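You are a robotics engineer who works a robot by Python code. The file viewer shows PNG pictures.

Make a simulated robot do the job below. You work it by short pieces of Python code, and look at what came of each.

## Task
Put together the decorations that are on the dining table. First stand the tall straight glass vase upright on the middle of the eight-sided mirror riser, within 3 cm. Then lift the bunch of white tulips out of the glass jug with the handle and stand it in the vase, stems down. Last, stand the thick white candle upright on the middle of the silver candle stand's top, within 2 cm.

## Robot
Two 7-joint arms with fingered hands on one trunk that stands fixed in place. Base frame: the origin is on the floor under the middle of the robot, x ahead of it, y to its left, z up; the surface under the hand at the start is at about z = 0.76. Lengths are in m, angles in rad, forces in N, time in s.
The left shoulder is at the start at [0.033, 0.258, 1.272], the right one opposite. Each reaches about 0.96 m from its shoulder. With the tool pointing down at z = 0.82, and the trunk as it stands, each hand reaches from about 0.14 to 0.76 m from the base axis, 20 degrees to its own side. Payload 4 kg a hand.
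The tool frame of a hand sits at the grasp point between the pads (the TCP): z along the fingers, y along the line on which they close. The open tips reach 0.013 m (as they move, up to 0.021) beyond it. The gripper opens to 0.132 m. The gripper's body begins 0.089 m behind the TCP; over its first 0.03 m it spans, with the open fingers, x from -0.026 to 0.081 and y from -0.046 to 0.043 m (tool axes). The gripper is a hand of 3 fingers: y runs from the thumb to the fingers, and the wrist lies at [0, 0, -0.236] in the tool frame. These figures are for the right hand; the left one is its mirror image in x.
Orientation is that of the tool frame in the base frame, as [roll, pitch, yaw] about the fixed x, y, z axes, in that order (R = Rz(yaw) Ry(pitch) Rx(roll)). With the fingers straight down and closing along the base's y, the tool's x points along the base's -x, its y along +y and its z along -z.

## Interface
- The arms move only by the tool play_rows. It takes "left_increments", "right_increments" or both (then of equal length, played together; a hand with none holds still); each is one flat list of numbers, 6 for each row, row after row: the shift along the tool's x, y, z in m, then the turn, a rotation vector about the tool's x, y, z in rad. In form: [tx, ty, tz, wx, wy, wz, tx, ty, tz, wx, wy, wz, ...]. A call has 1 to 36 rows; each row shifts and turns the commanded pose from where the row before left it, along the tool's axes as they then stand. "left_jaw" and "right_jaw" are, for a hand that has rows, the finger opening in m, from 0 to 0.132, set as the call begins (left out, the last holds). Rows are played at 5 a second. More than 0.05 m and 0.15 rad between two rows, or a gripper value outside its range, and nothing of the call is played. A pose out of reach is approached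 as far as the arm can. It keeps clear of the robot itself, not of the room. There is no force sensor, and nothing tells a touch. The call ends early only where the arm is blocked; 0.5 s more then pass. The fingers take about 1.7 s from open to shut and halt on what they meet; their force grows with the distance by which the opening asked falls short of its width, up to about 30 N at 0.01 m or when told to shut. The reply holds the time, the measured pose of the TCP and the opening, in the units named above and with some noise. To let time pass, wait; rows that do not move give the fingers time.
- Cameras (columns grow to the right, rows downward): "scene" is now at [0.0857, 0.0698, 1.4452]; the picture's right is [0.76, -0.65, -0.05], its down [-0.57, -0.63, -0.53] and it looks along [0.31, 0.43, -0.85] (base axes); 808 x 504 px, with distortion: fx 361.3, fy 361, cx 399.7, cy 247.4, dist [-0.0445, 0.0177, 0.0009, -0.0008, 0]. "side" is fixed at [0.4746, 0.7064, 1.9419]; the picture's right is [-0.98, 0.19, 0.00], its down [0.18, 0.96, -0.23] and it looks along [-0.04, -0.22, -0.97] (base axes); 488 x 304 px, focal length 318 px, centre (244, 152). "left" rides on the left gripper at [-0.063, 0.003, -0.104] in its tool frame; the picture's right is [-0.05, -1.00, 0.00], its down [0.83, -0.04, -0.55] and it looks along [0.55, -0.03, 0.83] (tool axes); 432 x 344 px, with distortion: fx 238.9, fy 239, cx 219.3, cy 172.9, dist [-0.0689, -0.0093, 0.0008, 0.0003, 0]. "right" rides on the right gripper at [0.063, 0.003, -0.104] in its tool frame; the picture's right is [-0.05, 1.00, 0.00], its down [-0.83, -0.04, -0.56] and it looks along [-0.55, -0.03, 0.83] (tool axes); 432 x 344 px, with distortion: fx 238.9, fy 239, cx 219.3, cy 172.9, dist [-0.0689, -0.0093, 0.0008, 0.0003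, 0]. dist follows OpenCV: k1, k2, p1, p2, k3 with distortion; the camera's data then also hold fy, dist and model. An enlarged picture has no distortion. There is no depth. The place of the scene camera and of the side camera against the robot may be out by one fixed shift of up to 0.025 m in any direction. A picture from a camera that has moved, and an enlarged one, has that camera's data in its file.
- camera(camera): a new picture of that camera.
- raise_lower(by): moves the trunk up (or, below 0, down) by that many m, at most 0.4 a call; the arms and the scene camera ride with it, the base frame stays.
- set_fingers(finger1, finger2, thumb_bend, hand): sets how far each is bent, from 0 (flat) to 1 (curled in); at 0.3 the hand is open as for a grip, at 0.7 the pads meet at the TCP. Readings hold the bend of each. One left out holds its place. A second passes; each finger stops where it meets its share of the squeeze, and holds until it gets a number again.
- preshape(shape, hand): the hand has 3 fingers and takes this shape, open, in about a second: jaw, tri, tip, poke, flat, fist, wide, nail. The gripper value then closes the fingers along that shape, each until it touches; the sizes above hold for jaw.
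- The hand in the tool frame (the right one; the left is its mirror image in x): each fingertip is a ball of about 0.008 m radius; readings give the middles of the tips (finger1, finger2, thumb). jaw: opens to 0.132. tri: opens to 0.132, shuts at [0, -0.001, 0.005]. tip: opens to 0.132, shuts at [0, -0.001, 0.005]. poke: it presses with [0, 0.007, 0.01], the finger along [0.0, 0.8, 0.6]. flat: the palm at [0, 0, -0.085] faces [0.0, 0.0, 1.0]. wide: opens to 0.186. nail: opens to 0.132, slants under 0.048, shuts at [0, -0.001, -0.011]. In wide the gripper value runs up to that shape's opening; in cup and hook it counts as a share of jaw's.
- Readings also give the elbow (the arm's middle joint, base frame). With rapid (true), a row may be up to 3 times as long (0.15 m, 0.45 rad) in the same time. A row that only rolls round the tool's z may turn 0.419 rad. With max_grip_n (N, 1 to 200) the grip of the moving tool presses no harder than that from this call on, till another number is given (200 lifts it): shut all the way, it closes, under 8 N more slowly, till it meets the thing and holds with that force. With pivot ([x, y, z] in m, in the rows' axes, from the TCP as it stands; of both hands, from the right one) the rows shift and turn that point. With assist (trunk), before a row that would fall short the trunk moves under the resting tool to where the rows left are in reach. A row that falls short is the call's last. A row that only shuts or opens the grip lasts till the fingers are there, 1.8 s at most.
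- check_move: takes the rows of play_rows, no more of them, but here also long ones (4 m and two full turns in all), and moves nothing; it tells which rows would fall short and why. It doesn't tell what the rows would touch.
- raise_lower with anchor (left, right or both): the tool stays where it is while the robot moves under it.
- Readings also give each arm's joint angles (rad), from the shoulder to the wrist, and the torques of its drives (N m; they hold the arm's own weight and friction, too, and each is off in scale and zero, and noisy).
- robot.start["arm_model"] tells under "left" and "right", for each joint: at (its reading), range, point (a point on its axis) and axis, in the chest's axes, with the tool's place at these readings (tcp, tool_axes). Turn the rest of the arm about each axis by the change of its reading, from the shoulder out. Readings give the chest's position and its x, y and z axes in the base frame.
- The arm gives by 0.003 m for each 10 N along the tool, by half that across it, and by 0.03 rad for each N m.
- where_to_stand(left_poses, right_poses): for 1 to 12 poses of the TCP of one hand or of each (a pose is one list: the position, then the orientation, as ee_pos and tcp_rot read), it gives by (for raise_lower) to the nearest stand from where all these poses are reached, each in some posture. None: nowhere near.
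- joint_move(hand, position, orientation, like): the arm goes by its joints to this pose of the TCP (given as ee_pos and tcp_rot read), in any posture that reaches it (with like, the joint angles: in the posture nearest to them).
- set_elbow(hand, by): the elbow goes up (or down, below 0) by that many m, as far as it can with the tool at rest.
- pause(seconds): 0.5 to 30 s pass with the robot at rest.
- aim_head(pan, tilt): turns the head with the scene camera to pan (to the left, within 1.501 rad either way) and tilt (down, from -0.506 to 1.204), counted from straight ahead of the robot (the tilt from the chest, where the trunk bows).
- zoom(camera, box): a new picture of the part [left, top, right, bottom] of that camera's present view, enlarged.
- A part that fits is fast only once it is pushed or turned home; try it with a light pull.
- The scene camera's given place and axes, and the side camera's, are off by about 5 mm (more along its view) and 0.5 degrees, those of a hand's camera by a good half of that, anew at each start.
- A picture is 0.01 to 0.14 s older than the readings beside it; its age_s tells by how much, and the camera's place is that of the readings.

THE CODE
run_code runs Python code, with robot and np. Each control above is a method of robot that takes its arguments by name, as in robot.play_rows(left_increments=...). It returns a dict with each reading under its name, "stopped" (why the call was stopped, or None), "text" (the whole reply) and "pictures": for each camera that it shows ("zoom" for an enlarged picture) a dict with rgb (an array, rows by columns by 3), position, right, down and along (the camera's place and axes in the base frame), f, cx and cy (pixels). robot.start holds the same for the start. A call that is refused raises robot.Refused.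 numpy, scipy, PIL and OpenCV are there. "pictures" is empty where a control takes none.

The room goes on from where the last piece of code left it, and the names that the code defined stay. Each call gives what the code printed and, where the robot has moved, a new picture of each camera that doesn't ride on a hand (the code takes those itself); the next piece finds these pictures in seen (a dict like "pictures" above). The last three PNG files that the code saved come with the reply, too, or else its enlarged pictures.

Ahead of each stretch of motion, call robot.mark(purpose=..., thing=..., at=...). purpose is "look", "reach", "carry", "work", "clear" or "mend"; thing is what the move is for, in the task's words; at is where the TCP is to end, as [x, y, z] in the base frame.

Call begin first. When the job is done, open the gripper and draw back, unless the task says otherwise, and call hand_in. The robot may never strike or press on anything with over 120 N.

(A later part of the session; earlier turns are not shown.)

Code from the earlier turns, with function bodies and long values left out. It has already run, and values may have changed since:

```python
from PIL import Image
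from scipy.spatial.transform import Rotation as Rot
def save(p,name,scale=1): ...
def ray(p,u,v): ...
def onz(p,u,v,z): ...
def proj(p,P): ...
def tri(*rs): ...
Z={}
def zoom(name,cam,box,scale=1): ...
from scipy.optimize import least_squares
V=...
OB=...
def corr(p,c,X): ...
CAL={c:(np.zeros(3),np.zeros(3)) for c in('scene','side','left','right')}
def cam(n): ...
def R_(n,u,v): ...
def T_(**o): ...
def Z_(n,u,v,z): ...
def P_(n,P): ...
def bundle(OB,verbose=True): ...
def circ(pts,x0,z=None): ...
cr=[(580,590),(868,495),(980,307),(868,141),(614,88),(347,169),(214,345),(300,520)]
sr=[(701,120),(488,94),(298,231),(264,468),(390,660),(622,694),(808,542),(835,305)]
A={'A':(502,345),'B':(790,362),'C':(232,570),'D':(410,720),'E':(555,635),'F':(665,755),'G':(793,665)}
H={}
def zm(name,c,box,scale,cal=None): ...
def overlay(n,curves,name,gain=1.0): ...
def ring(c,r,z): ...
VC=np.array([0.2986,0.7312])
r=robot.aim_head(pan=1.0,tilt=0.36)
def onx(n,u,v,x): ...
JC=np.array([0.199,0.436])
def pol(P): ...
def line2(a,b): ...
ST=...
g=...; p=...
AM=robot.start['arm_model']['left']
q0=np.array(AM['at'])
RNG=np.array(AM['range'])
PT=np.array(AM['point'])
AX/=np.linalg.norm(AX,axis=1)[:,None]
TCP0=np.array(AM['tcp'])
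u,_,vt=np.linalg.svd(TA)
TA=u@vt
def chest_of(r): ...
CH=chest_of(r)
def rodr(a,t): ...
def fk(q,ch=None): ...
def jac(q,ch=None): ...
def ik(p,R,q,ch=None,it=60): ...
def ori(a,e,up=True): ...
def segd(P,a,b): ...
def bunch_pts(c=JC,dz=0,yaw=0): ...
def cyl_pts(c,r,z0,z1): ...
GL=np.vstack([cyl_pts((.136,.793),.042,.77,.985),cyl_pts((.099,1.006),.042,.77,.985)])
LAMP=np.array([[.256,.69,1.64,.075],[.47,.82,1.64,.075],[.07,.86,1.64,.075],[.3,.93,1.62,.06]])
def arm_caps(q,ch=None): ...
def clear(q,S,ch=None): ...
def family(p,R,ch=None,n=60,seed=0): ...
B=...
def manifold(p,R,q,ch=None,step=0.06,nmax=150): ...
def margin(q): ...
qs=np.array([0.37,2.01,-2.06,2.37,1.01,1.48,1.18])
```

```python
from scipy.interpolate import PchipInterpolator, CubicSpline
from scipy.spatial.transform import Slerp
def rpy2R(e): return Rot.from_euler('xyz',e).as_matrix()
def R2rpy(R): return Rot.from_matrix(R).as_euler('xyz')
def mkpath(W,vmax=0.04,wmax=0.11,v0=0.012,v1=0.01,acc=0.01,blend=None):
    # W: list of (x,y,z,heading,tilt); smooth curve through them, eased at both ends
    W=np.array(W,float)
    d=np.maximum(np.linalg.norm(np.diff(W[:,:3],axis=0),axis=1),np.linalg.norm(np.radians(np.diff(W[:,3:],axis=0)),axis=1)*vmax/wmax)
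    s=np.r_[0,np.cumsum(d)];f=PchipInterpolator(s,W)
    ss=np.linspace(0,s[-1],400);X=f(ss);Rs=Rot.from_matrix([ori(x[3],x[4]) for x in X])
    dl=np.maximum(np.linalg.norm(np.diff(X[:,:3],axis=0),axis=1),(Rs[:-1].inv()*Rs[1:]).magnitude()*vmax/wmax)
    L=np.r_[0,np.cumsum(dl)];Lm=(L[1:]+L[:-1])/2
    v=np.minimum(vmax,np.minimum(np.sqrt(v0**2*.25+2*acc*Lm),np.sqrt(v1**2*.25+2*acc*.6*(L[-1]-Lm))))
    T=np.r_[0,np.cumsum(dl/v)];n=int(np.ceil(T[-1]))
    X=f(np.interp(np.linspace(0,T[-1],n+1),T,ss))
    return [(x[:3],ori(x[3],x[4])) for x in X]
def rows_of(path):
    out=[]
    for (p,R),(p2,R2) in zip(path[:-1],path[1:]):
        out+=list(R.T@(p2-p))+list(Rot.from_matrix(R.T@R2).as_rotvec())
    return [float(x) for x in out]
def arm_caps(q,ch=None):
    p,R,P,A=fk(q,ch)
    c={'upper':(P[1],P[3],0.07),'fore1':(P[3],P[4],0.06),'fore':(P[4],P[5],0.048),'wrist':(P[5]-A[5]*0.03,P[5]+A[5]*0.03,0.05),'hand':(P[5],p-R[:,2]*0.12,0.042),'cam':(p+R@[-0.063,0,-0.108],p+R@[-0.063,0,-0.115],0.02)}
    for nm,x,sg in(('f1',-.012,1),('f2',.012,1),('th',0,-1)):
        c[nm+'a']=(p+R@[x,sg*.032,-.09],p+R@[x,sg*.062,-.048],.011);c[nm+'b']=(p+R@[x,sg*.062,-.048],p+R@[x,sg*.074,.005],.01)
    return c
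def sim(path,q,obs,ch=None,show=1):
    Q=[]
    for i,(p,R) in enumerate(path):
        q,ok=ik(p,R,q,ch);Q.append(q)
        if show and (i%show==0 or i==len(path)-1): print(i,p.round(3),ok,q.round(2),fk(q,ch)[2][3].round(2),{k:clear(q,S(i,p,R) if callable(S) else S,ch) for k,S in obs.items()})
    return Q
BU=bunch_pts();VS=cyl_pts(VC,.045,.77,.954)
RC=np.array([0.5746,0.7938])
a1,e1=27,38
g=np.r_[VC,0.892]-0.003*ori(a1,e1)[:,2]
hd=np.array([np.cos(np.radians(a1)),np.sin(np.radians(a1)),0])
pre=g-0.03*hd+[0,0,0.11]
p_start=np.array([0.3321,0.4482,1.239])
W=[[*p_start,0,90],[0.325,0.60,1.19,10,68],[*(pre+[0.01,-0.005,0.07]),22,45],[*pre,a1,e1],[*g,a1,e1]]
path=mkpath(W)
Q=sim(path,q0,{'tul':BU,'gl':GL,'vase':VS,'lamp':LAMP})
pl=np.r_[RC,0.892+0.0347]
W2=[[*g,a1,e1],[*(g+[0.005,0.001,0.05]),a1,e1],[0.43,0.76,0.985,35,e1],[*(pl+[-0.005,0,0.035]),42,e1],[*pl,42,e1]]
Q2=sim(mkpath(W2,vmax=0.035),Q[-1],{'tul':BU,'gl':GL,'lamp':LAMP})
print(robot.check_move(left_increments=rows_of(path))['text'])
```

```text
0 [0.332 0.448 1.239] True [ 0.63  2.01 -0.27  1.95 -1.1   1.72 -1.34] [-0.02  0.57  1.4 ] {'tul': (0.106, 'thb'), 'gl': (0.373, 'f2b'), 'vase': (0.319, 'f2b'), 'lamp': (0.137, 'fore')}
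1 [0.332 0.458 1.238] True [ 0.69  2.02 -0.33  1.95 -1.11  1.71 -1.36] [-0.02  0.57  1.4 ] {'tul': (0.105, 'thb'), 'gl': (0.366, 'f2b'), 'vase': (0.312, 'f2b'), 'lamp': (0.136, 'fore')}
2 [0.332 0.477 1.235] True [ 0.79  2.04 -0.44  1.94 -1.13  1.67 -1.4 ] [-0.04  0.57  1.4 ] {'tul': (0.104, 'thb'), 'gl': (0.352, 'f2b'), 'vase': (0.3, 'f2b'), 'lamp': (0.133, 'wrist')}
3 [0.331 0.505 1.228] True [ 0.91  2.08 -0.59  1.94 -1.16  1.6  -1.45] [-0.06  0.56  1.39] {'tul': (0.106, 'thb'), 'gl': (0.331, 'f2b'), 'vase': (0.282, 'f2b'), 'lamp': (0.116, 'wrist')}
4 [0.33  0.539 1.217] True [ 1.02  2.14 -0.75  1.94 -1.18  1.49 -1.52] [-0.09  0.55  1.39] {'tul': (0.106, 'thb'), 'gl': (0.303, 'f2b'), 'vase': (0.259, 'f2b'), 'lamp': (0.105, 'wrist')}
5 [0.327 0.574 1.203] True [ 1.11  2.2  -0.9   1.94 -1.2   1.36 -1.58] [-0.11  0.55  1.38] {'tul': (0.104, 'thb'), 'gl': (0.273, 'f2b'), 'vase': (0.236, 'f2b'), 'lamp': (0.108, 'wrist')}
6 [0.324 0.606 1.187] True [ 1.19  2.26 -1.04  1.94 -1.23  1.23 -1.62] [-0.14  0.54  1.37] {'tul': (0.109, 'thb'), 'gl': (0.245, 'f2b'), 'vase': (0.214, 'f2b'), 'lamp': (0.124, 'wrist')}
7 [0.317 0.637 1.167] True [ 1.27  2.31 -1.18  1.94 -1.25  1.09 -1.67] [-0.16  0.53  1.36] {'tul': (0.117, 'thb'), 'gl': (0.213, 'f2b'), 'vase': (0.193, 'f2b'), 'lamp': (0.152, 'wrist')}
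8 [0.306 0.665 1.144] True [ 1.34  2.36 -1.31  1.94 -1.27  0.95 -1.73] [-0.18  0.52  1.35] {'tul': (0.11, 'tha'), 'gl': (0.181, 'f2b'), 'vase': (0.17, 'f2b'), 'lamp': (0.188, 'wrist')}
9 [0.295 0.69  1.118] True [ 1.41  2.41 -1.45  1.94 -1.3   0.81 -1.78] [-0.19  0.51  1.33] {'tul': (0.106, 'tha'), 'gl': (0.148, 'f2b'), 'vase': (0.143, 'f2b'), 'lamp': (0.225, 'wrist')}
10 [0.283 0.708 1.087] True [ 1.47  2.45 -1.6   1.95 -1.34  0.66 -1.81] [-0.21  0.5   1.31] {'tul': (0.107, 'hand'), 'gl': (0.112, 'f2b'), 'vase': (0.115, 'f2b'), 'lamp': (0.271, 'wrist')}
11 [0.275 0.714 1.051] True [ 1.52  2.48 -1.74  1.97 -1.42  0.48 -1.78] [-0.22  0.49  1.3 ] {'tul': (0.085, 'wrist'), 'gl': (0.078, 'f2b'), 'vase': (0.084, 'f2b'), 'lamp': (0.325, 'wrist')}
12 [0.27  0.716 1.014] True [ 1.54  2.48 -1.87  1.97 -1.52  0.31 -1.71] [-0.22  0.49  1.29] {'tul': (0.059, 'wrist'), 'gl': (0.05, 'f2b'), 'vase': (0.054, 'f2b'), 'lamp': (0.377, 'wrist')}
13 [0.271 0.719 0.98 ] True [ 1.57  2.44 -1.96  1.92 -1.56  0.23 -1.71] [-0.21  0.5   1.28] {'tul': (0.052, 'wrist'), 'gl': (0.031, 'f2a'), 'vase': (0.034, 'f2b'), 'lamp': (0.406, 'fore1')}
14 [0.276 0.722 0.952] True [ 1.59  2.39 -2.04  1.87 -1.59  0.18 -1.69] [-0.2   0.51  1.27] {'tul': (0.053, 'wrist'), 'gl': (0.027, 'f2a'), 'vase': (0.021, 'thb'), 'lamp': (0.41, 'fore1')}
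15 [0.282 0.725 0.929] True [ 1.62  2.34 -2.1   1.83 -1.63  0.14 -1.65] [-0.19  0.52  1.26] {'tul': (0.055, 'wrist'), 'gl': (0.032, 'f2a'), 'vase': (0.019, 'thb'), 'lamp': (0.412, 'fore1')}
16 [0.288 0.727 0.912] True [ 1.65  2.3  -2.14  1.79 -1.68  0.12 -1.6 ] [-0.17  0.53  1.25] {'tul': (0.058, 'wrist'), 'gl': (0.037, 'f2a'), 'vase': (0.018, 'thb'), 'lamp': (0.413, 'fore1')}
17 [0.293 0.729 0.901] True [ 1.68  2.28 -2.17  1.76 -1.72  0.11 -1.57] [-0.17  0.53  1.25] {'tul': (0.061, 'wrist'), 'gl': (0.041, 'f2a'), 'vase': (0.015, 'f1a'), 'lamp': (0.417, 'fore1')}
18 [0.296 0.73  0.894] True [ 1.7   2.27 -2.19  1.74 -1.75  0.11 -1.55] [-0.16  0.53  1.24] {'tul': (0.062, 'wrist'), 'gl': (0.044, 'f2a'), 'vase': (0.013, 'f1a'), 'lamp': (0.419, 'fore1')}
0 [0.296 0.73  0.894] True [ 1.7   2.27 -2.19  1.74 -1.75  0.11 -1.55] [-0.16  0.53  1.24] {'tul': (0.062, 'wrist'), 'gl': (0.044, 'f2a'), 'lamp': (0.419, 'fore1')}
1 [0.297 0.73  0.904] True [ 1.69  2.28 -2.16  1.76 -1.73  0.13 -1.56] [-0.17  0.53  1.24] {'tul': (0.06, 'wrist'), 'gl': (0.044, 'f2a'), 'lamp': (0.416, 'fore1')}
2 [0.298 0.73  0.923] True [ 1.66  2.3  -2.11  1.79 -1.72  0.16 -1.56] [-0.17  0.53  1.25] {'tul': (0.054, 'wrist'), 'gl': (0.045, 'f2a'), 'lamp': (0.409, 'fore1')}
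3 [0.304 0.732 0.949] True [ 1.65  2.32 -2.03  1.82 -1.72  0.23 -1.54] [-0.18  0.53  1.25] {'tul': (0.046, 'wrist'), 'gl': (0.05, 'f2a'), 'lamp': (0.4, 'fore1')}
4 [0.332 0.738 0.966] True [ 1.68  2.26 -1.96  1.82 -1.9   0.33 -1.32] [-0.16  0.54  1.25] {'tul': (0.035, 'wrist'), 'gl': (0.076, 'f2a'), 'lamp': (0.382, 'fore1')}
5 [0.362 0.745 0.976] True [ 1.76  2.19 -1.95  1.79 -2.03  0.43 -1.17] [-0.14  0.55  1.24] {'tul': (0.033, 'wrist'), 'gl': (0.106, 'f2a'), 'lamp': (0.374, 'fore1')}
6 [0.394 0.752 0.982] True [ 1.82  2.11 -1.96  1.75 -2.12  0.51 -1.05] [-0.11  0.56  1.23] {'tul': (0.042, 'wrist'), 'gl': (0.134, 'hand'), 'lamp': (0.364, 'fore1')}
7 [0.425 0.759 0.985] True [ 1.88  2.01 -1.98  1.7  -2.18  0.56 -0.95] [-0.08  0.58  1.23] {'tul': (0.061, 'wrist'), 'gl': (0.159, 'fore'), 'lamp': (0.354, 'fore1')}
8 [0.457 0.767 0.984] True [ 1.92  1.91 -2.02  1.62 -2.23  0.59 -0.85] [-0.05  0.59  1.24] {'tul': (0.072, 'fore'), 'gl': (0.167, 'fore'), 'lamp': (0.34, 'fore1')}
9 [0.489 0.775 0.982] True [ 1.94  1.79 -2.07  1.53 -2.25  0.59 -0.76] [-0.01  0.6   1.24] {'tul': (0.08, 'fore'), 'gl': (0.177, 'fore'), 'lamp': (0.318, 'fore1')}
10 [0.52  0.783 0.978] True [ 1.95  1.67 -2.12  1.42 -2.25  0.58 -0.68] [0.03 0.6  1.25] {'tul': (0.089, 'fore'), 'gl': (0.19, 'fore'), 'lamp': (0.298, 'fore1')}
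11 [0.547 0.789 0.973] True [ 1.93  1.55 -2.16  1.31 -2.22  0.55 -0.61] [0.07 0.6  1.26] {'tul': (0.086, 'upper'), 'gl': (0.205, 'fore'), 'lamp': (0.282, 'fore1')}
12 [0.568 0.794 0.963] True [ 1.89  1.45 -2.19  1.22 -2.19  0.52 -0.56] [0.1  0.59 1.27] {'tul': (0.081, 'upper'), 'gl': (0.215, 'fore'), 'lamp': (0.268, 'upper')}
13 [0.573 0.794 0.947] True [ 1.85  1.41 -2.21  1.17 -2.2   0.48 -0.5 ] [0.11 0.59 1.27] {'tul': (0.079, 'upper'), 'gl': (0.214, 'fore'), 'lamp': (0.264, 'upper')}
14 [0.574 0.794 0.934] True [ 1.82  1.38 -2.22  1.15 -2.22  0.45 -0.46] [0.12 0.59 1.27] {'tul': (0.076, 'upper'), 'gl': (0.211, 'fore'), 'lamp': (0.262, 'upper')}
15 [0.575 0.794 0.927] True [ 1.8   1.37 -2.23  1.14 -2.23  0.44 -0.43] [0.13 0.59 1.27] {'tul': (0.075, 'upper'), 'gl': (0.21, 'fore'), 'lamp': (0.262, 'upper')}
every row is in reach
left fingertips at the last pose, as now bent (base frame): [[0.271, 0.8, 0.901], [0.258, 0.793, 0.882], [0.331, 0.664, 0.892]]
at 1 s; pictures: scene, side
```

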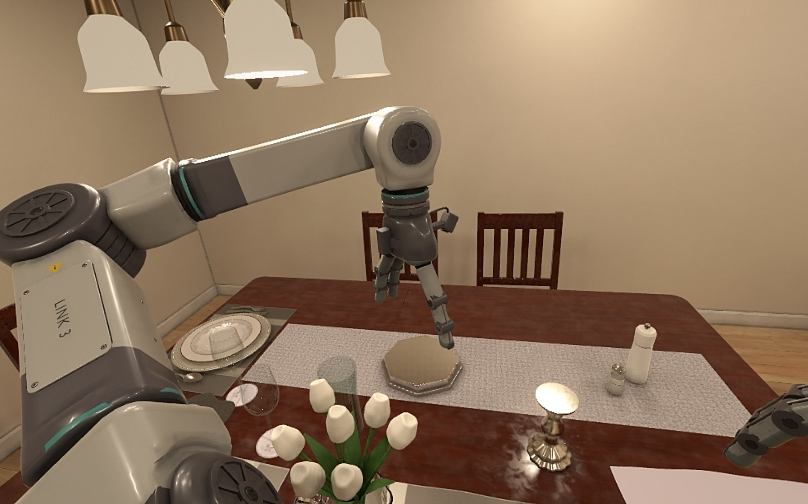

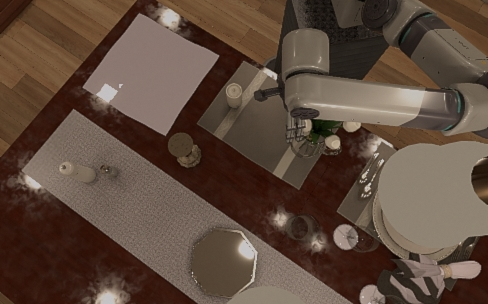

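```python
def state(r):
    global CH,QL,PM,RM,LAST
    LAST=r;CH=chest_of(r);QL=np.array(r['left_joint angles']);PM=np.array(r['left_ee_pos']);RM=rpy2R(r['left_tcp_rot'])
    z=RM[:,2];y=RM[:,1]
    print('t',r['t'],'stopped',r['stopped'],'tcp',PM,'head %.1f tilt %.1f yz %.3f'%(np.degrees(np.arctan2(-y[0],y[1])),np.degrees(np.arctan2(-z[2],z[0]*y[1]-z[1]*y[0])),y[2]),'w',r['left_gripper_width'],'bend',r['left_bend'])
    print('  q',QL,'elbow',r['left_elbow'],'chest',CH[0],'tau',r['left_joint torques'])
CMD=(p_start.copy(),ori(0,90))
def play(path,**kw):
    global CMD
    path=[CMD]+list(path[1:])
    r=robot.play_rows(left_increments=rows_of(path),**kw);CMD=path[-1];state(r)
    print('  err',PM-CMD[0],Rot.from_matrix(RM@CMD[1].T).as_rotvec())
    return r
def pic(name,c,scale=2,cal=None):
    p=robot.camera(camera=c)['pictures'][c];V[name]=(p,scale,cal or c);save(p,name+'.png',scale);return p
a1,e1=23,38
g=np.r_[VC,0.892]-0.003*ori(a1,e1)[:,2]
hd=np.array([np.cos(np.radians(a1)),np.sin(np.radians(a1)),0])
pre=g-0.022*hd+[0,0,0.115]
W=[[*p_start,0,90],[0.325,0.60,1.19,9,68],[*(pre+[0.008,-0.008,0.075]),19,45],[*pre,a1,e1]]
path=mkpath(W,v1=0.02)
Q=sim(path,q0,{'tul':BU,'gl':GL,'vase':VS},show=3)
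Q=sim(mkpath([[*pre,a1,e1],[*g,a1,e1]]),Q[-1],{'tul':BU,'gl':GL,'vase':VS},show=1)
robot.mark(purpose='reach',thing='tall straight glass vase',at=[float(x) for x in g])
r=play(path)
pic('h1','left',2.5)
overlay('h1',[ring(VC,.0444,.953),ring(VC,.0417,.7685),ring(RC,.111,.803)],'h1o.png')
```

```text
0 [0.332 0.448 1.239] True [ 0.63  2.01 -0.27  1.95 -1.1   1.72 -1.34] [-0.02  0.57  1.4 ] {'tul': (0.106, 'thb'), 'gl': (0.373, 'f2b'), 'vase': (0.319, 'f2b')}
3 [0.331 0.505 1.228] True [ 0.91  2.08 -0.6   1.94 -1.16  1.6  -1.46] [-0.06  0.56  1.39] {'tul': (0.105, 'thb'), 'gl': (0.33, 'f2b'), 'vase': (0.281, 'f2b')}
6 [0.324 0.609 1.185] True [ 1.2   2.26 -1.05  1.93 -1.22  1.22 -1.65] [-0.14  0.54  1.37] {'tul': (0.109, 'thb'), 'gl': (0.243, 'f2b'), 'vase': (0.212, 'f2b')}
9 [0.294 0.696 1.118] True [ 1.44  2.41 -1.48  1.92 -1.27  0.81 -1.85] [-0.19  0.51  1.32] {'tul': (0.109, 'tha'), 'gl': (0.148, 'f2b'), 'vase': (0.144, 'f2b')}
12 [0.278 0.72  1.039] True [ 1.61  2.48 -1.82  1.92 -1.35  0.47 -1.94] [-0.22  0.49  1.27] {'tul': (0.088, 'wrist'), 'gl': (0.074, 'f2b'), 'vase': (0.073, 'f2b')}
14 [0.276 0.722 1.009] True [ 1.66  2.48 -1.93  1.91 -1.38  0.36 -1.96] [-0.22  0.49  1.26] {'tul': (0.072, 'wrist'), 'gl': (0.052, 'f2a'), 'vase': (0.05, 'f2b')}
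0 [0.276 0.722 1.009] True [ 1.66  2.48 -1.93  1.91 -1.38  0.36 -1.96] [-0.22  0.49  1.26] {'tul': (0.072, 'wrist'), 'gl': (0.052, 'f2a'), 'vase': (0.05, 'f2b')}
1 [0.278 0.722 0.999] True [ 1.67  2.47 -1.96  1.9  -1.39  0.35 -1.97] [-0.21  0.49  1.25] {'tul': (0.068, 'wrist'), 'gl': (0.046, 'f2a'), 'vase': (0.042, 'f2b')}
2 [0.281 0.724 0.98 ] True [ 1.7   2.45 -2.01  1.87 -1.39  0.32 -1.99] [-0.21  0.5   1.24] {'tul': (0.064, 'wrist'), 'gl': (0.038, 'f2a'), 'vase': (0.029, 'f2b')}
3 [0.286 0.726 0.954] True [ 1.74  2.42 -2.09  1.83 -1.4   0.28 -2.01] [-0.2   0.5   1.23] {'tul': (0.063, 'wrist'), 'gl': (0.035, 'f2a'), 'vase': (0.021, 'f2b')}
4 [0.29  0.727 0.931] True [ 1.8   2.4  -2.16  1.79 -1.39  0.25 -2.05] [-0.19  0.51  1.22] {'tul': (0.066, 'wrist'), 'gl': (0.039, 'f2a'), 'vase': (0.016, 'f1b')}
5 [0.293 0.729 0.914] True [ 1.85  2.39 -2.22  1.75 -1.39  0.23 -2.08] [-0.19  0.51  1.21] {'tul': (0.07, 'wrist'), 'gl': (0.04, 'hand'), 'vase': (0.016, 'f1b')}
6 [0.295 0.73  0.901] True [ 1.89  2.38 -2.26  1.72 -1.38  0.22 -2.11] [-0.19  0.51  1.2 ] {'tul': (0.073, 'wrist'), 'gl': (0.038, 'hand'), 'vase': (0.013, 'f1a')}
7 [0.296 0.73  0.894] True [ 1.91  2.38 -2.28  1.71 -1.38  0.22 -2.13] [-0.18  0.51  1.19] {'tul': (0.075, 'wrist'), 'gl': (0.037, 'hand'), 'vase': (0.012, 'f1a')}
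t 5.4 stopped None tcp [0.2745 0.7204 1.0113] head 22.8 tilt 38.3 yz -0.002 w 0.1319 bend [0.3, 0.3, 0.3]
  q [ 1.644  2.498 -1.915  1.93  -1.381  0.374 -1.96 ] elbow [-0.2186, 0.4837, 1.258] chest [-0.0051  0.0028  1.2746] tau [-5.29, -1.09, 9.87, 2.26, 0.97, -0.57, 0.06]
  err [-0.0017 -0.0013  0.0025] [-0.0038  0.0033 -0.0037]
at 5 s; pictures: scene, side, h1.png, h1o.png
```

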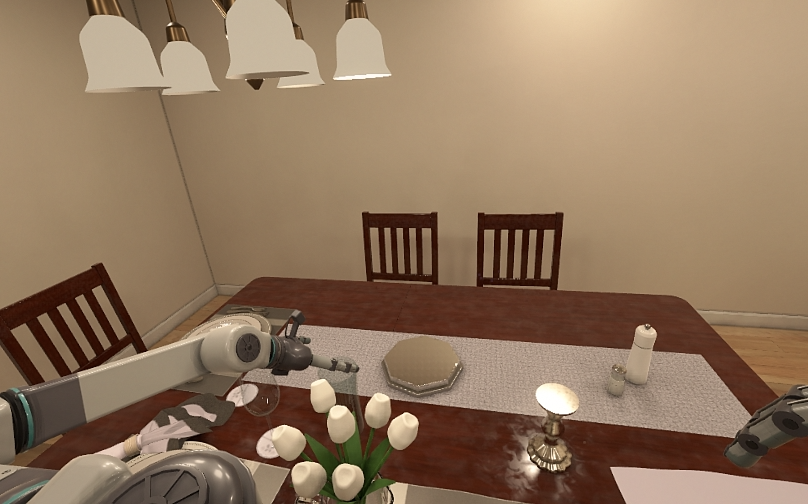

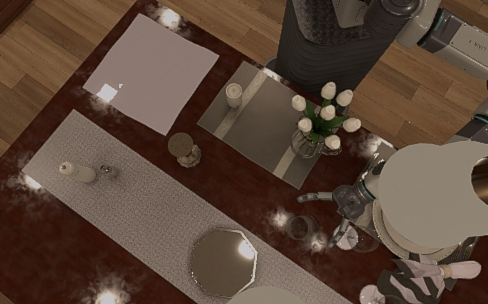

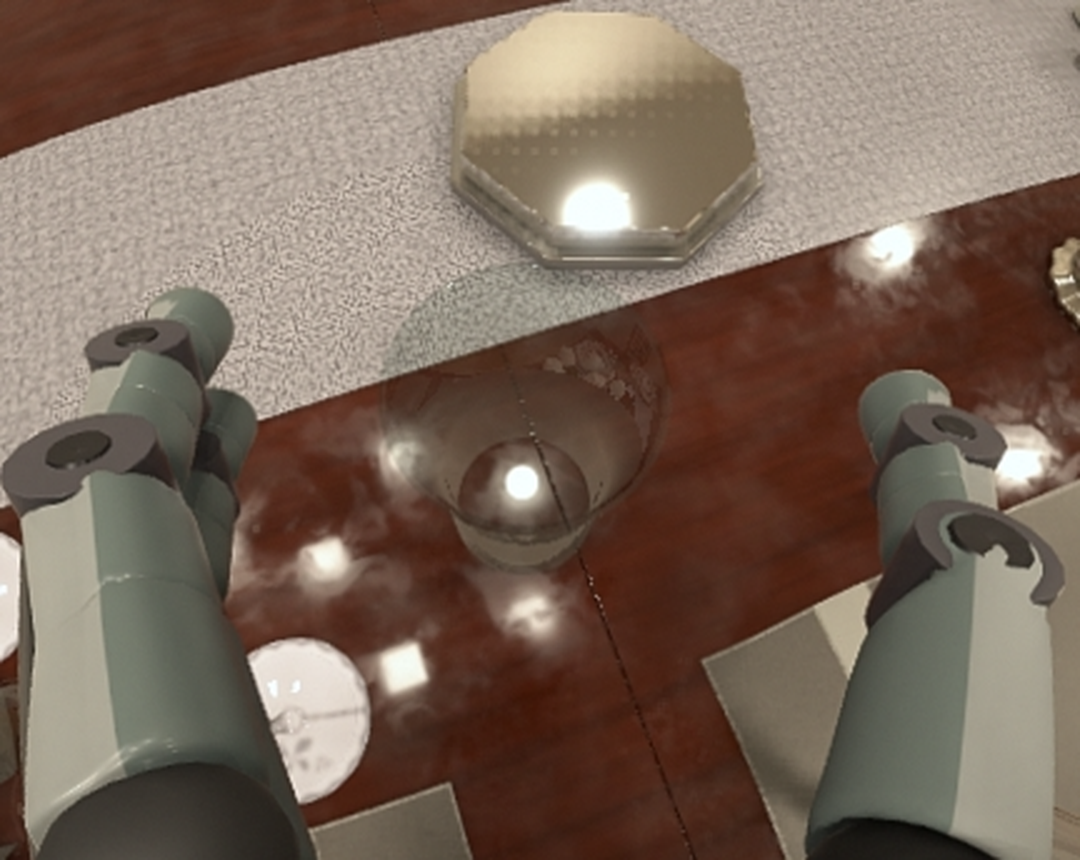

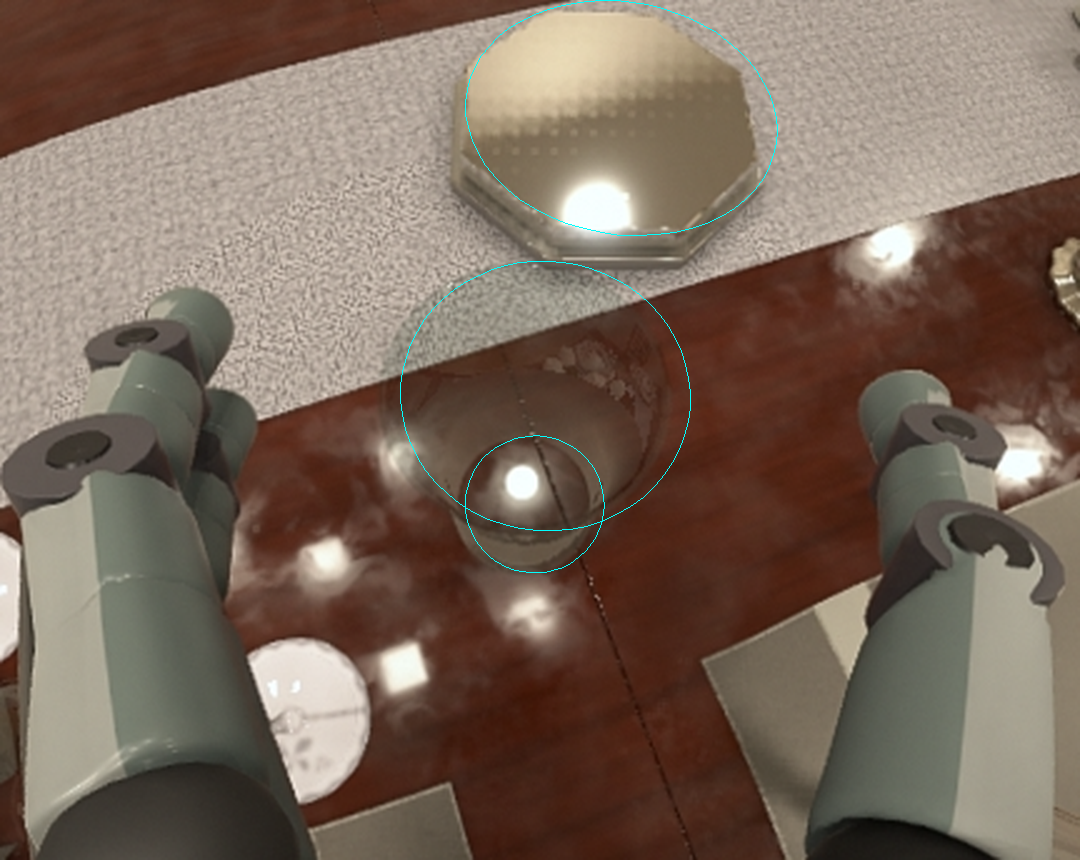

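```python
p=pic('h1','left',2.5); print(p['position'],p['along'],p['age_s'])
zm('h1r','left',[150,0,330,150],2.5)
zm('h1v','left',[130,90,310,330],2.5)
```

```text
[0.2328 0.706  1.1245] [ 0.2959  0.0939 -0.9506] 0.015
h1r (343, 432, 3) 505.0 168.1 391.5
h1v (343, 432, 3) 329.0 214.9 116.5
at 5 s; pictures: h1.png, h1r.png, h1v.png
```

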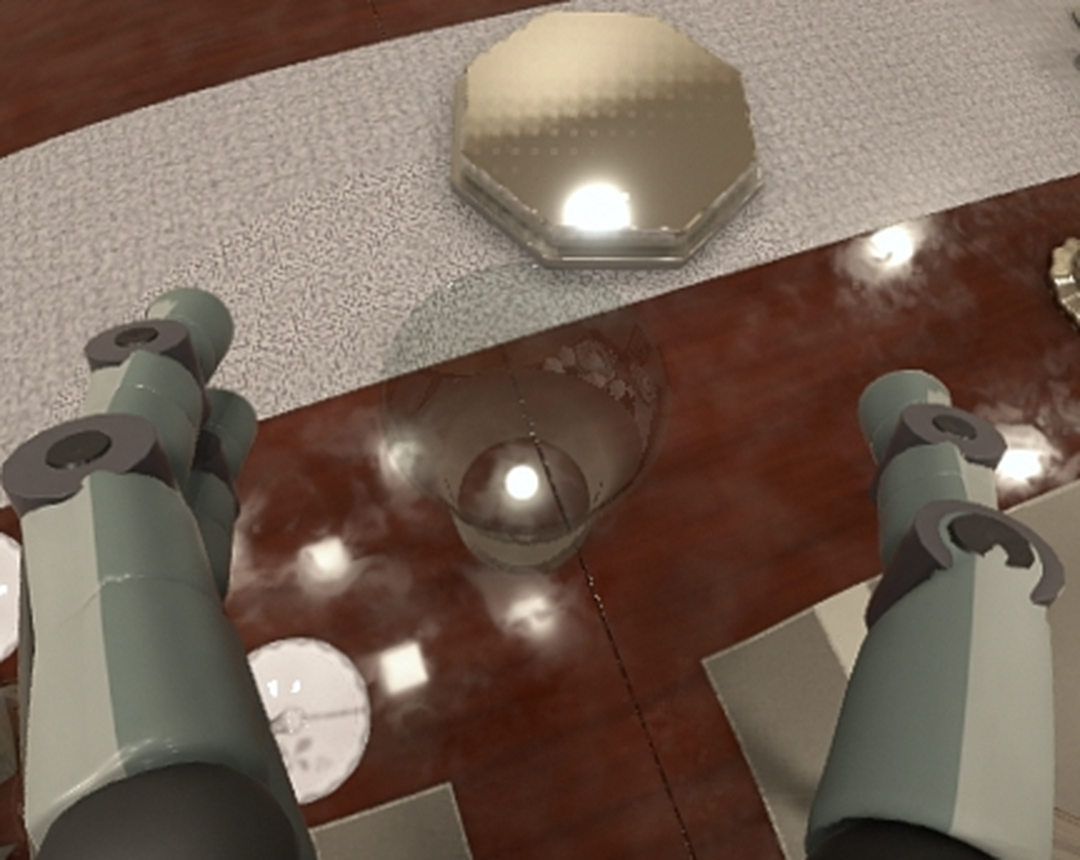

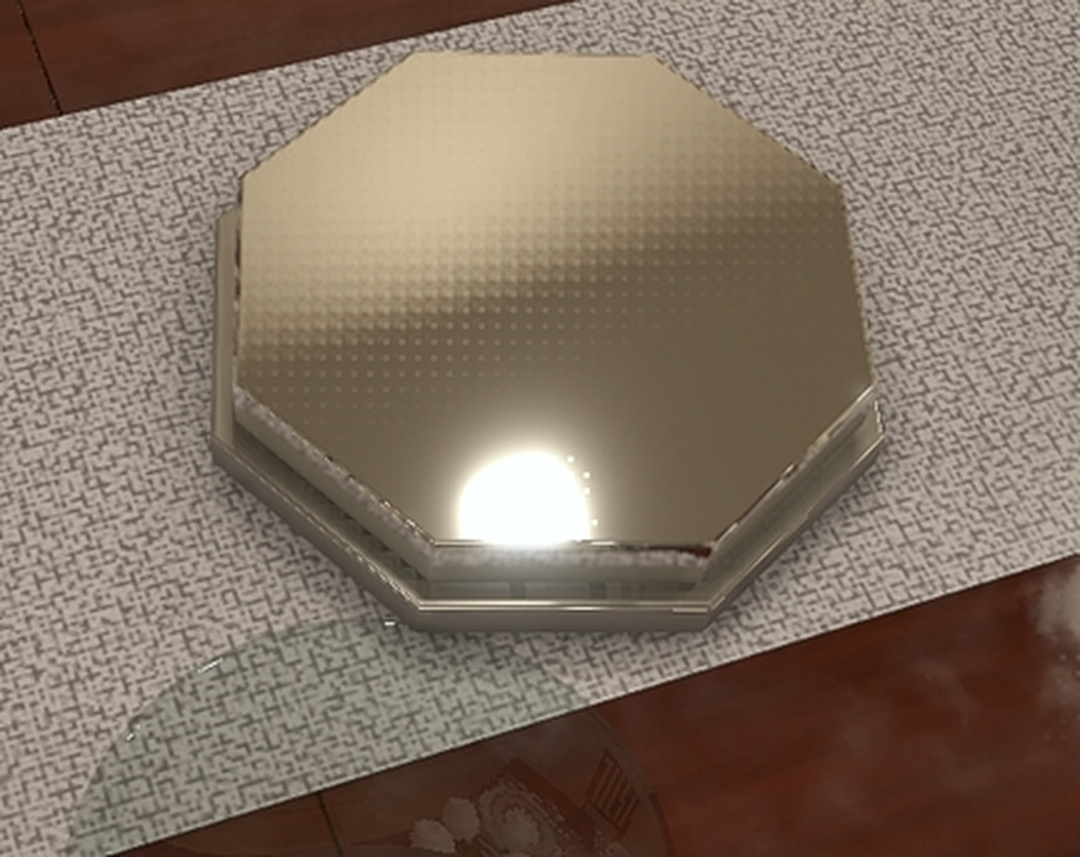

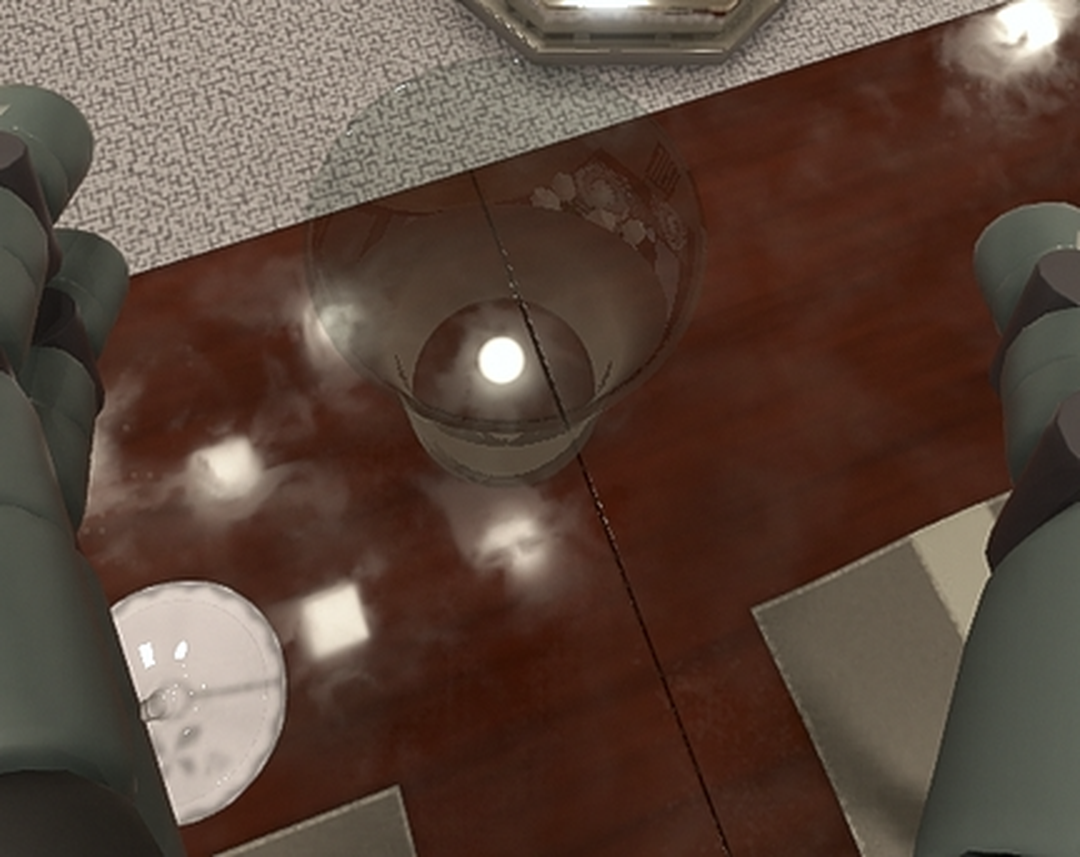

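```python
def station(names,key):
    for n in names: V[n]=(V[n][0],V[n][1],key)
    CAL.setdefault(key,(np.zeros(3),np.zeros(3)))
station(['h1','h1r','h1v'],'left1');station(['s1','ct','ca'],'scene1')
def base_of(c): return c.rstrip('0123456789')
def axes(c):
    p=[v[0] for v in V.values() if v[2]==c][0];return np.stack([p['right'],p['down'],p['along']],1)
MOUNT={}
def bundle(OB,rep=True):
    names=list(OB);sts=sorted({V[n][2] for k in names for n in OB[k][1]});B=['scene','side','left','right']
    AXS={c:axes(c) for c in sts}
    n0=24+6+6*len(sts)
    x0=[np.zeros(n0),[0.765]]
    for k in names:
        t,o=OB[k];n,uv=next(iter(o.items()))
        x0.append(Z_(n,*uv,0.765) if t else T_(**o)[0])
    x0=np.concatenate(x0)
    I=[];O=[];D=[];S=[];SG=[];lab=[]
    for i,k in enumerate(names):
        for n,uv in OB[k][1].items():
            o,d=ray(V[n][0],(uv[0]+.5)/V[n][1]-.5,(uv[1]+.5)/V[n][1]-.5)
            I.append(i);O.append(o);D.append(d);S.append(sts.index(V[n][2]));SG.append(max(0.7/V[n][0]['f'],0.0007));lab.append((k,n))
    I,O,D,S,SG=map(np.array,(I,O,D,S,SG));tab=np.array([OB[k][0] for k in names])==1
    def unpack(x):
        M={b:(x[6*i:6*i+3],x[6*i+3:6*i+6]) for i,b in enumerate(B)};sh={'scene':x[24:27],'side':x[27:30],'left':np.zeros(3),'right':np.zeros(3)}
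        X={}
        for j,c in enumerate(sts):
            b=base_of(c);X[c]=(AXS[c]@M[b][0]+sh[b]+x[30+6*j:33+6*j],AXS[c]@M[b][1]+x[33+6*j:36+6*j])
        return M,sh,X
    sig=np.r_[[.004,.004,.007,.007,.007,.007]*2,[.002,.002,.003,.004,.004,.004]*2,[.012]*6,[.0006,.0006,.0006,.0015,.0015,.0015]*len(sts)]
    def res(x,rep=False):
        M,sh,X=unpack(x);zt=x[n0];Ps=x[n0+1:].reshape(-1,3)
        dp=np.array([X[c][0] for c in sts]);Rm=Rot.from_rotvec([X[c][1] for c in sts]).as_matrix()
        w=Ps[I]-O-dp[S];L=np.linalg.norm(w,axis=1);e=np.cross(w/L[:,None],np.einsum('nij,nj->ni',Rm[S],D))
        if rep:
            for i,k in enumerate(names): print(k,Ps[i],{lab[j][1]:round(float(np.linalg.norm(e[j])*L[j]*1000),1) for j in np.where(I==i)[0]})
            print('zt',zt,M,sh)
        return np.r_[x[:n0]/sig,(zt-.76)/.008,(Ps[tab,2]-zt)/.001,(e/SG[:,None]).ravel()]
    s=least_squares(res,x0,loss='soft_l1',f_scale=2,x_scale='jac')
    res(s.x,rep);M,sh,X=unpack(s.x);MOUNT.update({b:(M[b],sh[b]) for b in B});CAL.update(X)
    return s.x[n0],dict(zip(names,s.x[n0+1:].reshape(-1,3)))
def newst(names,key):
    station(names,key);A=axes(key);M,sh=MOUNT[base_of(key)];CAL[key]=(A@M[0]+sh,A@M[1])
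OB['matC'][1]['h1v']=(751,610);OB['m2'][1]['h1v']=(399,786);OB['seam'][1]['h1r']=(319,793);OB['seam'][1]['ct']=(853,288);OB['rc0'][1]['ct']=(147,201);OB['m2'][1]['ct']=(417,706)
OB['seam2']=(1,{'h1r':(62,112),'cr':(272,89)})
hr=[(715,541),(873,384),(842,187),(650,56),(413,52),(244,176),(238,384),(436,541)]
for i in range(8): OB['ris%d'%i]=(0,{'cr':cr[i],'sr':sr[i],'h1r':hr[i]})
OB['ris0'][1]['ct']=(1137,231);OB['ris1'][1]['ct']=(1304,188);OB['ris7'][1]['ct']=(982,175)
ZT,PP=bundle(OB)
def fits():
    global VC,VTOP,RC,RZ,SC,SZ,CC,CZ
    x,e=circ({'lv':[(258,510),(317,591),(367,633),(423,668),(520,684),(600,655),(627,570),(590,460),(500,368),(380,311),(290,320),(236,400)],'sv':[(470,400),(620,248),(778,410),(630,565),(505,505),(735,300)],'cv':[(485,121),(560,108),(635,150),(420,160)],'h1v':[(305,240),(345,128),(400,87),(518,59),(640,110),(707,240),(660,370),(510,441),(370,375)]},[.3,.73,.04,.95]);print('vase top',x,e);VC=x[:2];VTOP=x[3]
    print('vase bot',circ({'lv':[(750,265),(830,310),(885,400),(888,460),(865,497)],'sv':[(399,395),(430,310),(520,272),(440,495),(520,527)],'h1v':[(420,440),(502,486),(570,462)]},[.33,.7,.04,.77],ZT))
    c=np.mean([PP['ris%d'%i] for i in range(8)],0);RC=c[:2];RZ=c[2];print('riser',c)
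    x,e=circ({'cs':[(584,205),(760,87),(962,220),(790,337),(640,122),(900,130),(650,298),(920,298)],'ss':[(268,385),(435,222),(588,372),(425,533),(315,268),(545,265),(312,488)]},[.63,.4,.04,.93]);print('stand',x,e);SC=x[:2];SZ=x[3]
    x,e=circ({'cc':[(623,465),(765,350),(927,495),(790,608),(670,378),(880,398)],'sc':[(457,395),(545,308),(633,390),(548,471)],'rc':[(275,500),(455,301),(571,420),(390,619)],'lc':[(431,215),(540,348),(761,85)]},[.43,.21,.03,.87]);print('candle',x,e);CC=x[:2];CZ=x[3]
    print('jug rim',circ({'cj2':[(490,428),(560,432),(620,420)],'sj':[(358,388),(400,428),(460,457),(530,467),(600,445),(690,310)],'lj':[(440,285),(480,245),(530,230)]},[.22,.47,.05,.95]))
    print('tie',T_(cj2=(675,495),sj=(425,398)),'centre head',T_(lj=(555,635),cj=(640,145)))
fits()
```

```text
matA [0.5928 0.2757 0.7599] {'cc': 0.4, 'ss': 0.3, 'sc': 0.2, 'right': 3.1}
matB [0.3596 0.0439 0.7611] {'lc': 0.8, 'sc': 0.7, 'scene': 1.4, 'right': 1.5}
lfr [0.5362 0.3299 0.7604] {'cc': 0.0, 'ss': 0.6, 'rc': 0.2}
lfl [0.5076 0.358  0.7598] {'cc': 0.4, 'ss': 0.8, 'rc': 0.2}
lnr [0.3026 0.097  0.7602] {'lc': 0.3, 'sc': 0.8}
matC [0.2558 0.6044 0.7603] {'lj': 0.4, 'side': 2.3, 'h1v': 0.3}
m2 [0.1389 0.7077 0.7605] {'lj': 0.2, 'sv': 0.5, 'lv': 0.5, 'h1v': 0.0, 'ct': 0.4}
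seam [0.3863 0.7978 0.7606] {'lv': 0.6, 'sv': 0.4, 'sr': 0.2, 'h1r': 0.3, 'ct': 0.6}
rc0 [0.1011 1.0835 0.7602] {'lv': 0.2, 'cj': 0.8, 'ct': 0.6}
p1 [0.7197 0.2997 0.7595] {'cs': 0.1, 'right': 6.9, 'ss': 0.7}
p2 [1.0215 0.0366 0.7604] {'scene': 1.3, 'right': 1.2, 'side': 1.1}
p3 [ 0.7568 -0.2607  0.7601] {'scene': 1.8, 'right': 0.6, 'side': 2.6}
p4 [0.4551 0.0023 0.7601] {'scene': 0.8, 'right': 0.8, 'sc': 0.2}
r1 [1.0645 0.1252 0.7604] {'scene': 1.0, 'right': 0.6, 'side': 2.7}
r2 [1.272  0.3385 0.7605] {'scene': 3.1, 'right': 1.5, 'side': 3.4}
flame [0.4284 0.2101 0.8834] {'lc': 0.2, 'rc': 0.1, 'sc': 0.8, 'cc': 0.1}
stspot [0.6697 0.394  0.9281] {'cs': 0.5, 'ss': 0.8}
stspot2 [0.6236 0.4132 0.9272] {'cs': 0.4, 'ss': 0.6}
leafB [0.1591 0.5085 1.0522] {'cj': 0.4, 'lj': 1.9, 'sj': 1.1}
seam2 [0.6011 1.0114 0.7603] {'h1r': 0.0, 'cr': 0.0}
ris0 [0.5032 0.7162 0.7944] {'cr': 0.5, 'sr': 0.9, 'h1r': 0.4, 'ct': 0.2}
ris1 [0.5855 0.6905 0.7938] {'cr': 0.7, 'sr': 3.3, 'h1r': 0.3, 'ct': 1.1}
ris2 [0.6625 0.7281 0.794 ] {'cr': 0.6, 'sr': 0.6, 'h1r': 0.3}
ris3 [0.6894 0.8111 0.7941] {'cr': 0.4, 'sr': 0.3, 'h1r': 0.1}
ris4 [0.6527 0.8884 0.7928] {'cr': 0.6, 'sr': 1.0, 'h1r': 0.7}
ris5 [0.5695 0.915  0.794 ] {'cr': 0.5, 'sr': 0.3, 'h1r': 0.4}
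ris6 [0.4912 0.8763 0.7935] {'cr': 0.5, 'sr': 0.3, 'h1r': 0.3}
ris7 [0.4638 0.7942 0.7946] {'cr': 0.4, 'sr': 0.7, 'h1r': 0.4, 'ct': 1.9}
zt 0.7602615731438624 {'scene': (array([ 0.0009, -0.0004, -0.0105]), array([ 0.0031, -0.0081,  0.005 ])), 'side': (array([-0.0011, -0.0013, -0.0022]), array([-0.0024,  0.0008, -0.0001])), 'left': (array([-0.0042,  0.0014,  0.0012]), array([-0.0004,  0.0051,  0.    ])), 'right': (array([-0.0023, -0.0001, -0.0009]), array([-0.0011, -0.0012, -0.0019]))} {'scene': array([ 0.0024, -0.0181,  0.0084]), 'side': array([ 0.0085, -0.0136,  0.0096]), 'left': array([0., 0., 0.]), 'right': array([0., 0., 0.])}
vase top [0.2958 0.7379 0.0454 0.9478] 0.0027
vase bot (array([0.296 , 0.7377, 0.0425]), np.float64(0.0021))
riser [0.5772 0.8025 0.7939]
stand [0.6411 0.3962 0.042  0.9277] 0.001
candle [0.4286 0.21   0.0298 0.8581] 0.0005
jug rim (array([0.1962, 0.4366, 0.0492, 0.9682]), np.float64(0.0029))
tie (array([0.1956, 0.4367, 0.8601]), [0.0003, 0.0003]) centre head (array([0.1956, 0.4384, 1.1418]), [0.0015, 0.0015])
at 5 s; pictures: none, as the robot has not moved
```

```python
zm('st','side',[280,72,375,167],2.5)
for a,b in dict(A=3,B=4,C=1,D=5,E=2,F=6,G=7).items(): H[a]=T_(lj=A[a],cj=B[b])[0]
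JC=np.array([0.196,0.4367]);BU=bunch_pts()
g1=Z_('sg',598,467,0.763);g2=Z_('sg',715,735,0.763);print(g1,g2)
GL=np.vstack([cyl_pts(g1,.042,.76,.978),cyl_pts(g2,.042,.76,.978)]);VS=cyl_pts(VC,.046,.76,.949)
g=np.r_[VC,0.886]-0.003*ori(a1,e1)[:,2]
path=mkpath([[*pre,a1,e1],[*(g-0.013*hd+[0,0,0.075]),a1,e1],[*g,a1,e1]],vmax=0.03)
Q=sim(path,QL,{'tul':BU,'gl':GL,'vase':VS},show=2)
assert min(min(clear(q,GL)[0],clear(q,BU)[0]) for q in Q)>0.02
robot.mark(purpose='reach',thing='tall straight glass vase',at=[float(x) for x in g])
r=play(path)
r=robot.play_rows(left_increments=[0]*6,left_jaw=0.0,max_grip_n=18);state(r);print(r['left_fingertips'])
pic('h2','left',2.5);newst(['h2'],'left2')
overlay('h2',[ring(VC,.0454,VTOP),ring(VC,.0425,ZT)],'h2.png')
```

```text
st (304, 488, 3) 1019.2 -23.2 256.0
Traceback (most recent call last):
  File "code24", line 3, in <module>
    for a,b in dict(A=3,B=4,C=1,D=5,E=2,F=6,G=7).items(): H[a]=T_(lj=A[a],cj=B[b])[0]
                                                               ~~^^^^^^^^^^^^^^^^^
  File "code8", line 39, in T_
    def T_(**o): return tri(*[R_(n,*uv) for n,uv in o.items()])
                              ~~^^^^^^^
TypeError: R_() takes 3 positional arguments but 5 were given
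at 5 s; pictures: st.png
```

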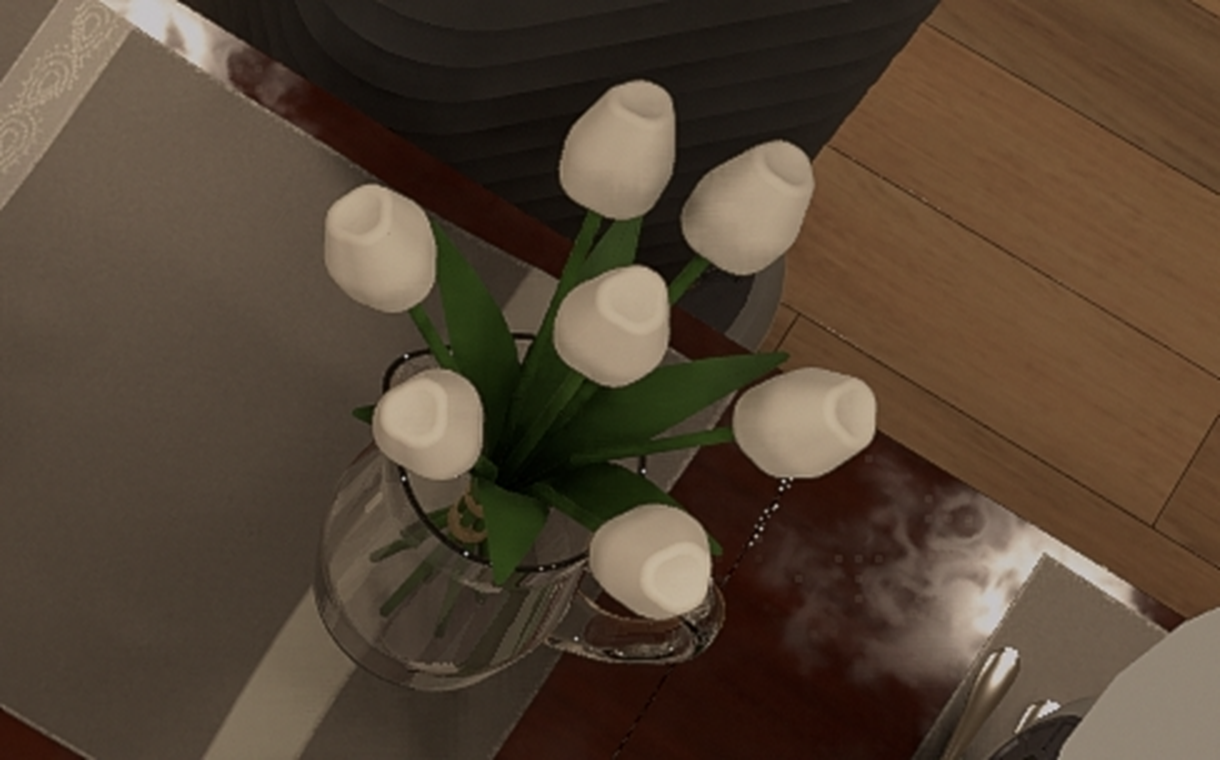

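```python
HO={'A':dict(lj=(502,345),cj=(830,92),st=(412,408)),'B':dict(lj=(790,362),cj=(966,155),st=(358,212)),'C':dict(lj=(232,570),cj=(525,58),st=(677,575)),'D':dict(lj=(410,720),cj=(395,272),st=(851,410)),'E':dict(lj=(555,635),cj=(640,145),st=(635,298)),'F':dict(lj=(665,755),cj=(525,388),st=(786,166)),'G':dict(lj=(793,665),cj=(722,378),st=(643,102))}
JC=np.array([0.196,0.4367])
for a,o in HO.items():
    H[a],e=T_(**o);print(a,H[a],e,pol(H[a]))
BU=bunch_pts()
g1=Z_('sg',598,467,0.763);g2=Z_('sg',715,735,0.763);print(g1,g2)
GL=np.vstack([cyl_pts(g1,.042,.76,.978),cyl_pts(g2,.042,.76,.978)]);VS=cyl_pts(VC,.046,.76,.949)
g=np.r_[VC,0.886]-0.003*ori(a1,e1)[:,2]
path=mkpath([[*pre,a1,e1],[*(g-0.013*hd+[0,0,0.075]),a1,e1],[*g,a1,e1]],vmax=0.03)
Q=sim(path,QL,{'tul':BU,'gl':GL,'vase':VS},show=2)
assert min(min(clear(q,GL)[0],clear(q,BU)[0]) for q in Q)>0.02
robot.mark(purpose='reach',thing='tall straight glass vase',at=[float(x) for x in g])
r=play(path)
r=robot.play_rows(left_increments=[0]*6,left_jaw=0.0,max_grip_n=18);state(r);print(r['left_fingertips'])
pic('h2','left',2.5);newst(['h2'],'left2')
overlay('h2',[ring(VC,.0454,VTOP),ring(VC,.0425,ZT)],'h2.png')
```

```text
A [0.2684 0.4538 1.1096] [0.0038, 0.0019, 0.0045] r 0.074 ang 13 z 1.110
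B [0.2744 0.3833 1.1235] [0.0021, 0.0014, 0.0033] r 0.095 ang -34 z 1.124
C [0.1981 0.5295 1.121 ] [0.0039, 0.0024, 0.0023] r 0.093 ang 89 z 1.121
D [0.1219 0.4814 1.1107] [0.0024, 0.0013, 0.0015] r 0.087 ang 149 z 1.111
E [0.1961 0.4374 1.1426] [0.0023, 0.0011, 0.0015] r 0.001 ang 80 z 1.143
F [0.1269 0.3954 1.126 ] [0.0031, 0.0014, 0.0021] r 0.081 ang -149 z 1.126
G [0.1693 0.3614 1.1244] [0.0027, 0.0016, 0.0013] r 0.080 ang -110 z 1.124
[0.1304 0.8008 0.763 ] [0.0921 1.0178 0.763 ]
0 [0.276 0.722 1.009] True [ 1.65  2.48 -1.93  1.91 -1.39  0.36 -1.96] [-0.22  0.49  1.26] {'tul': (0.071, 'wrist'), 'gl': (0.062, 'f2b'), 'vase': (0.049, 'f2b')}
2 [0.28  0.729 0.979] True [ 1.72  2.45 -2.02  1.85 -1.38  0.33 -2.01] [-0.21  0.5   1.24] {'tul': (0.068, 'wrist'), 'gl': (0.045, 'f2a'), 'vase': (0.029, 'f2b')}
4 [0.287 0.735 0.927] True [ 1.84  2.41 -2.18  1.76 -1.37  0.27 -2.11] [-0.2   0.5   1.21] {'tul': (0.072, 'wrist'), 'gl': (0.041, 'f2a'), 'vase': (0.016, 'thb')}
6 [0.292 0.737 0.895] True [ 1.93  2.4  -2.28  1.69 -1.36  0.24 -2.17] [-0.19  0.51  1.19] {'tul': (0.079, 'wrist'), 'gl': (0.04, 'hand'), 'vase': (0.012, 'f1a')}
7 [0.294 0.737 0.888] True [ 1.96  2.4  -2.3   1.68 -1.36  0.24 -2.19] [-0.18  0.51  1.18] {'tul': (0.081, 'wrist'), 'gl': (0.039, 'hand'), 'vase': (0.011, 'f1a')}
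t 7.1 stopped None tcp [0.2899 0.7343 0.8885] head 22.8 tilt 38.3 yz -0.002 w 0.1319 bend [0.3, 0.3, 0.3]
  q [ 1.941  2.412 -2.286  1.698 -1.354  0.246 -2.19 ] elbow [-0.1891, 0.5026, 1.1824] chest [-0.005   0.0029  1.2749] tau [-4.73, -6.36, 9.25, 3.64, 0.82, -0.51, 0.12]
  err [-0.0037 -0.0027  0.0007] [-0.0038  0.0033 -0.0037]
t 10.0 stopped None tcp [0.2895 0.7339 0.8883] head 22.7 tilt 38.4 yz -0.003 w 0.0745 bend [0.47, 0.49, 0.47]
  q [ 1.937  2.412 -2.285  1.7   -1.354  0.244 -2.189] elbow [-0.186, 0.5029, 1.1813] chest [-0.005   0.0032  1.2749] tau [-3.91, -6.89, 9.25, 3.84, 0.98, -0.56, 0.1]
[[-0.0126, 0.0455, 0.0053], [0.0116, 0.0427, 0.0053], [-0.0006, -0.0477, 0.0035]]
at 10 s; pictures: scene, side, h2.png
```

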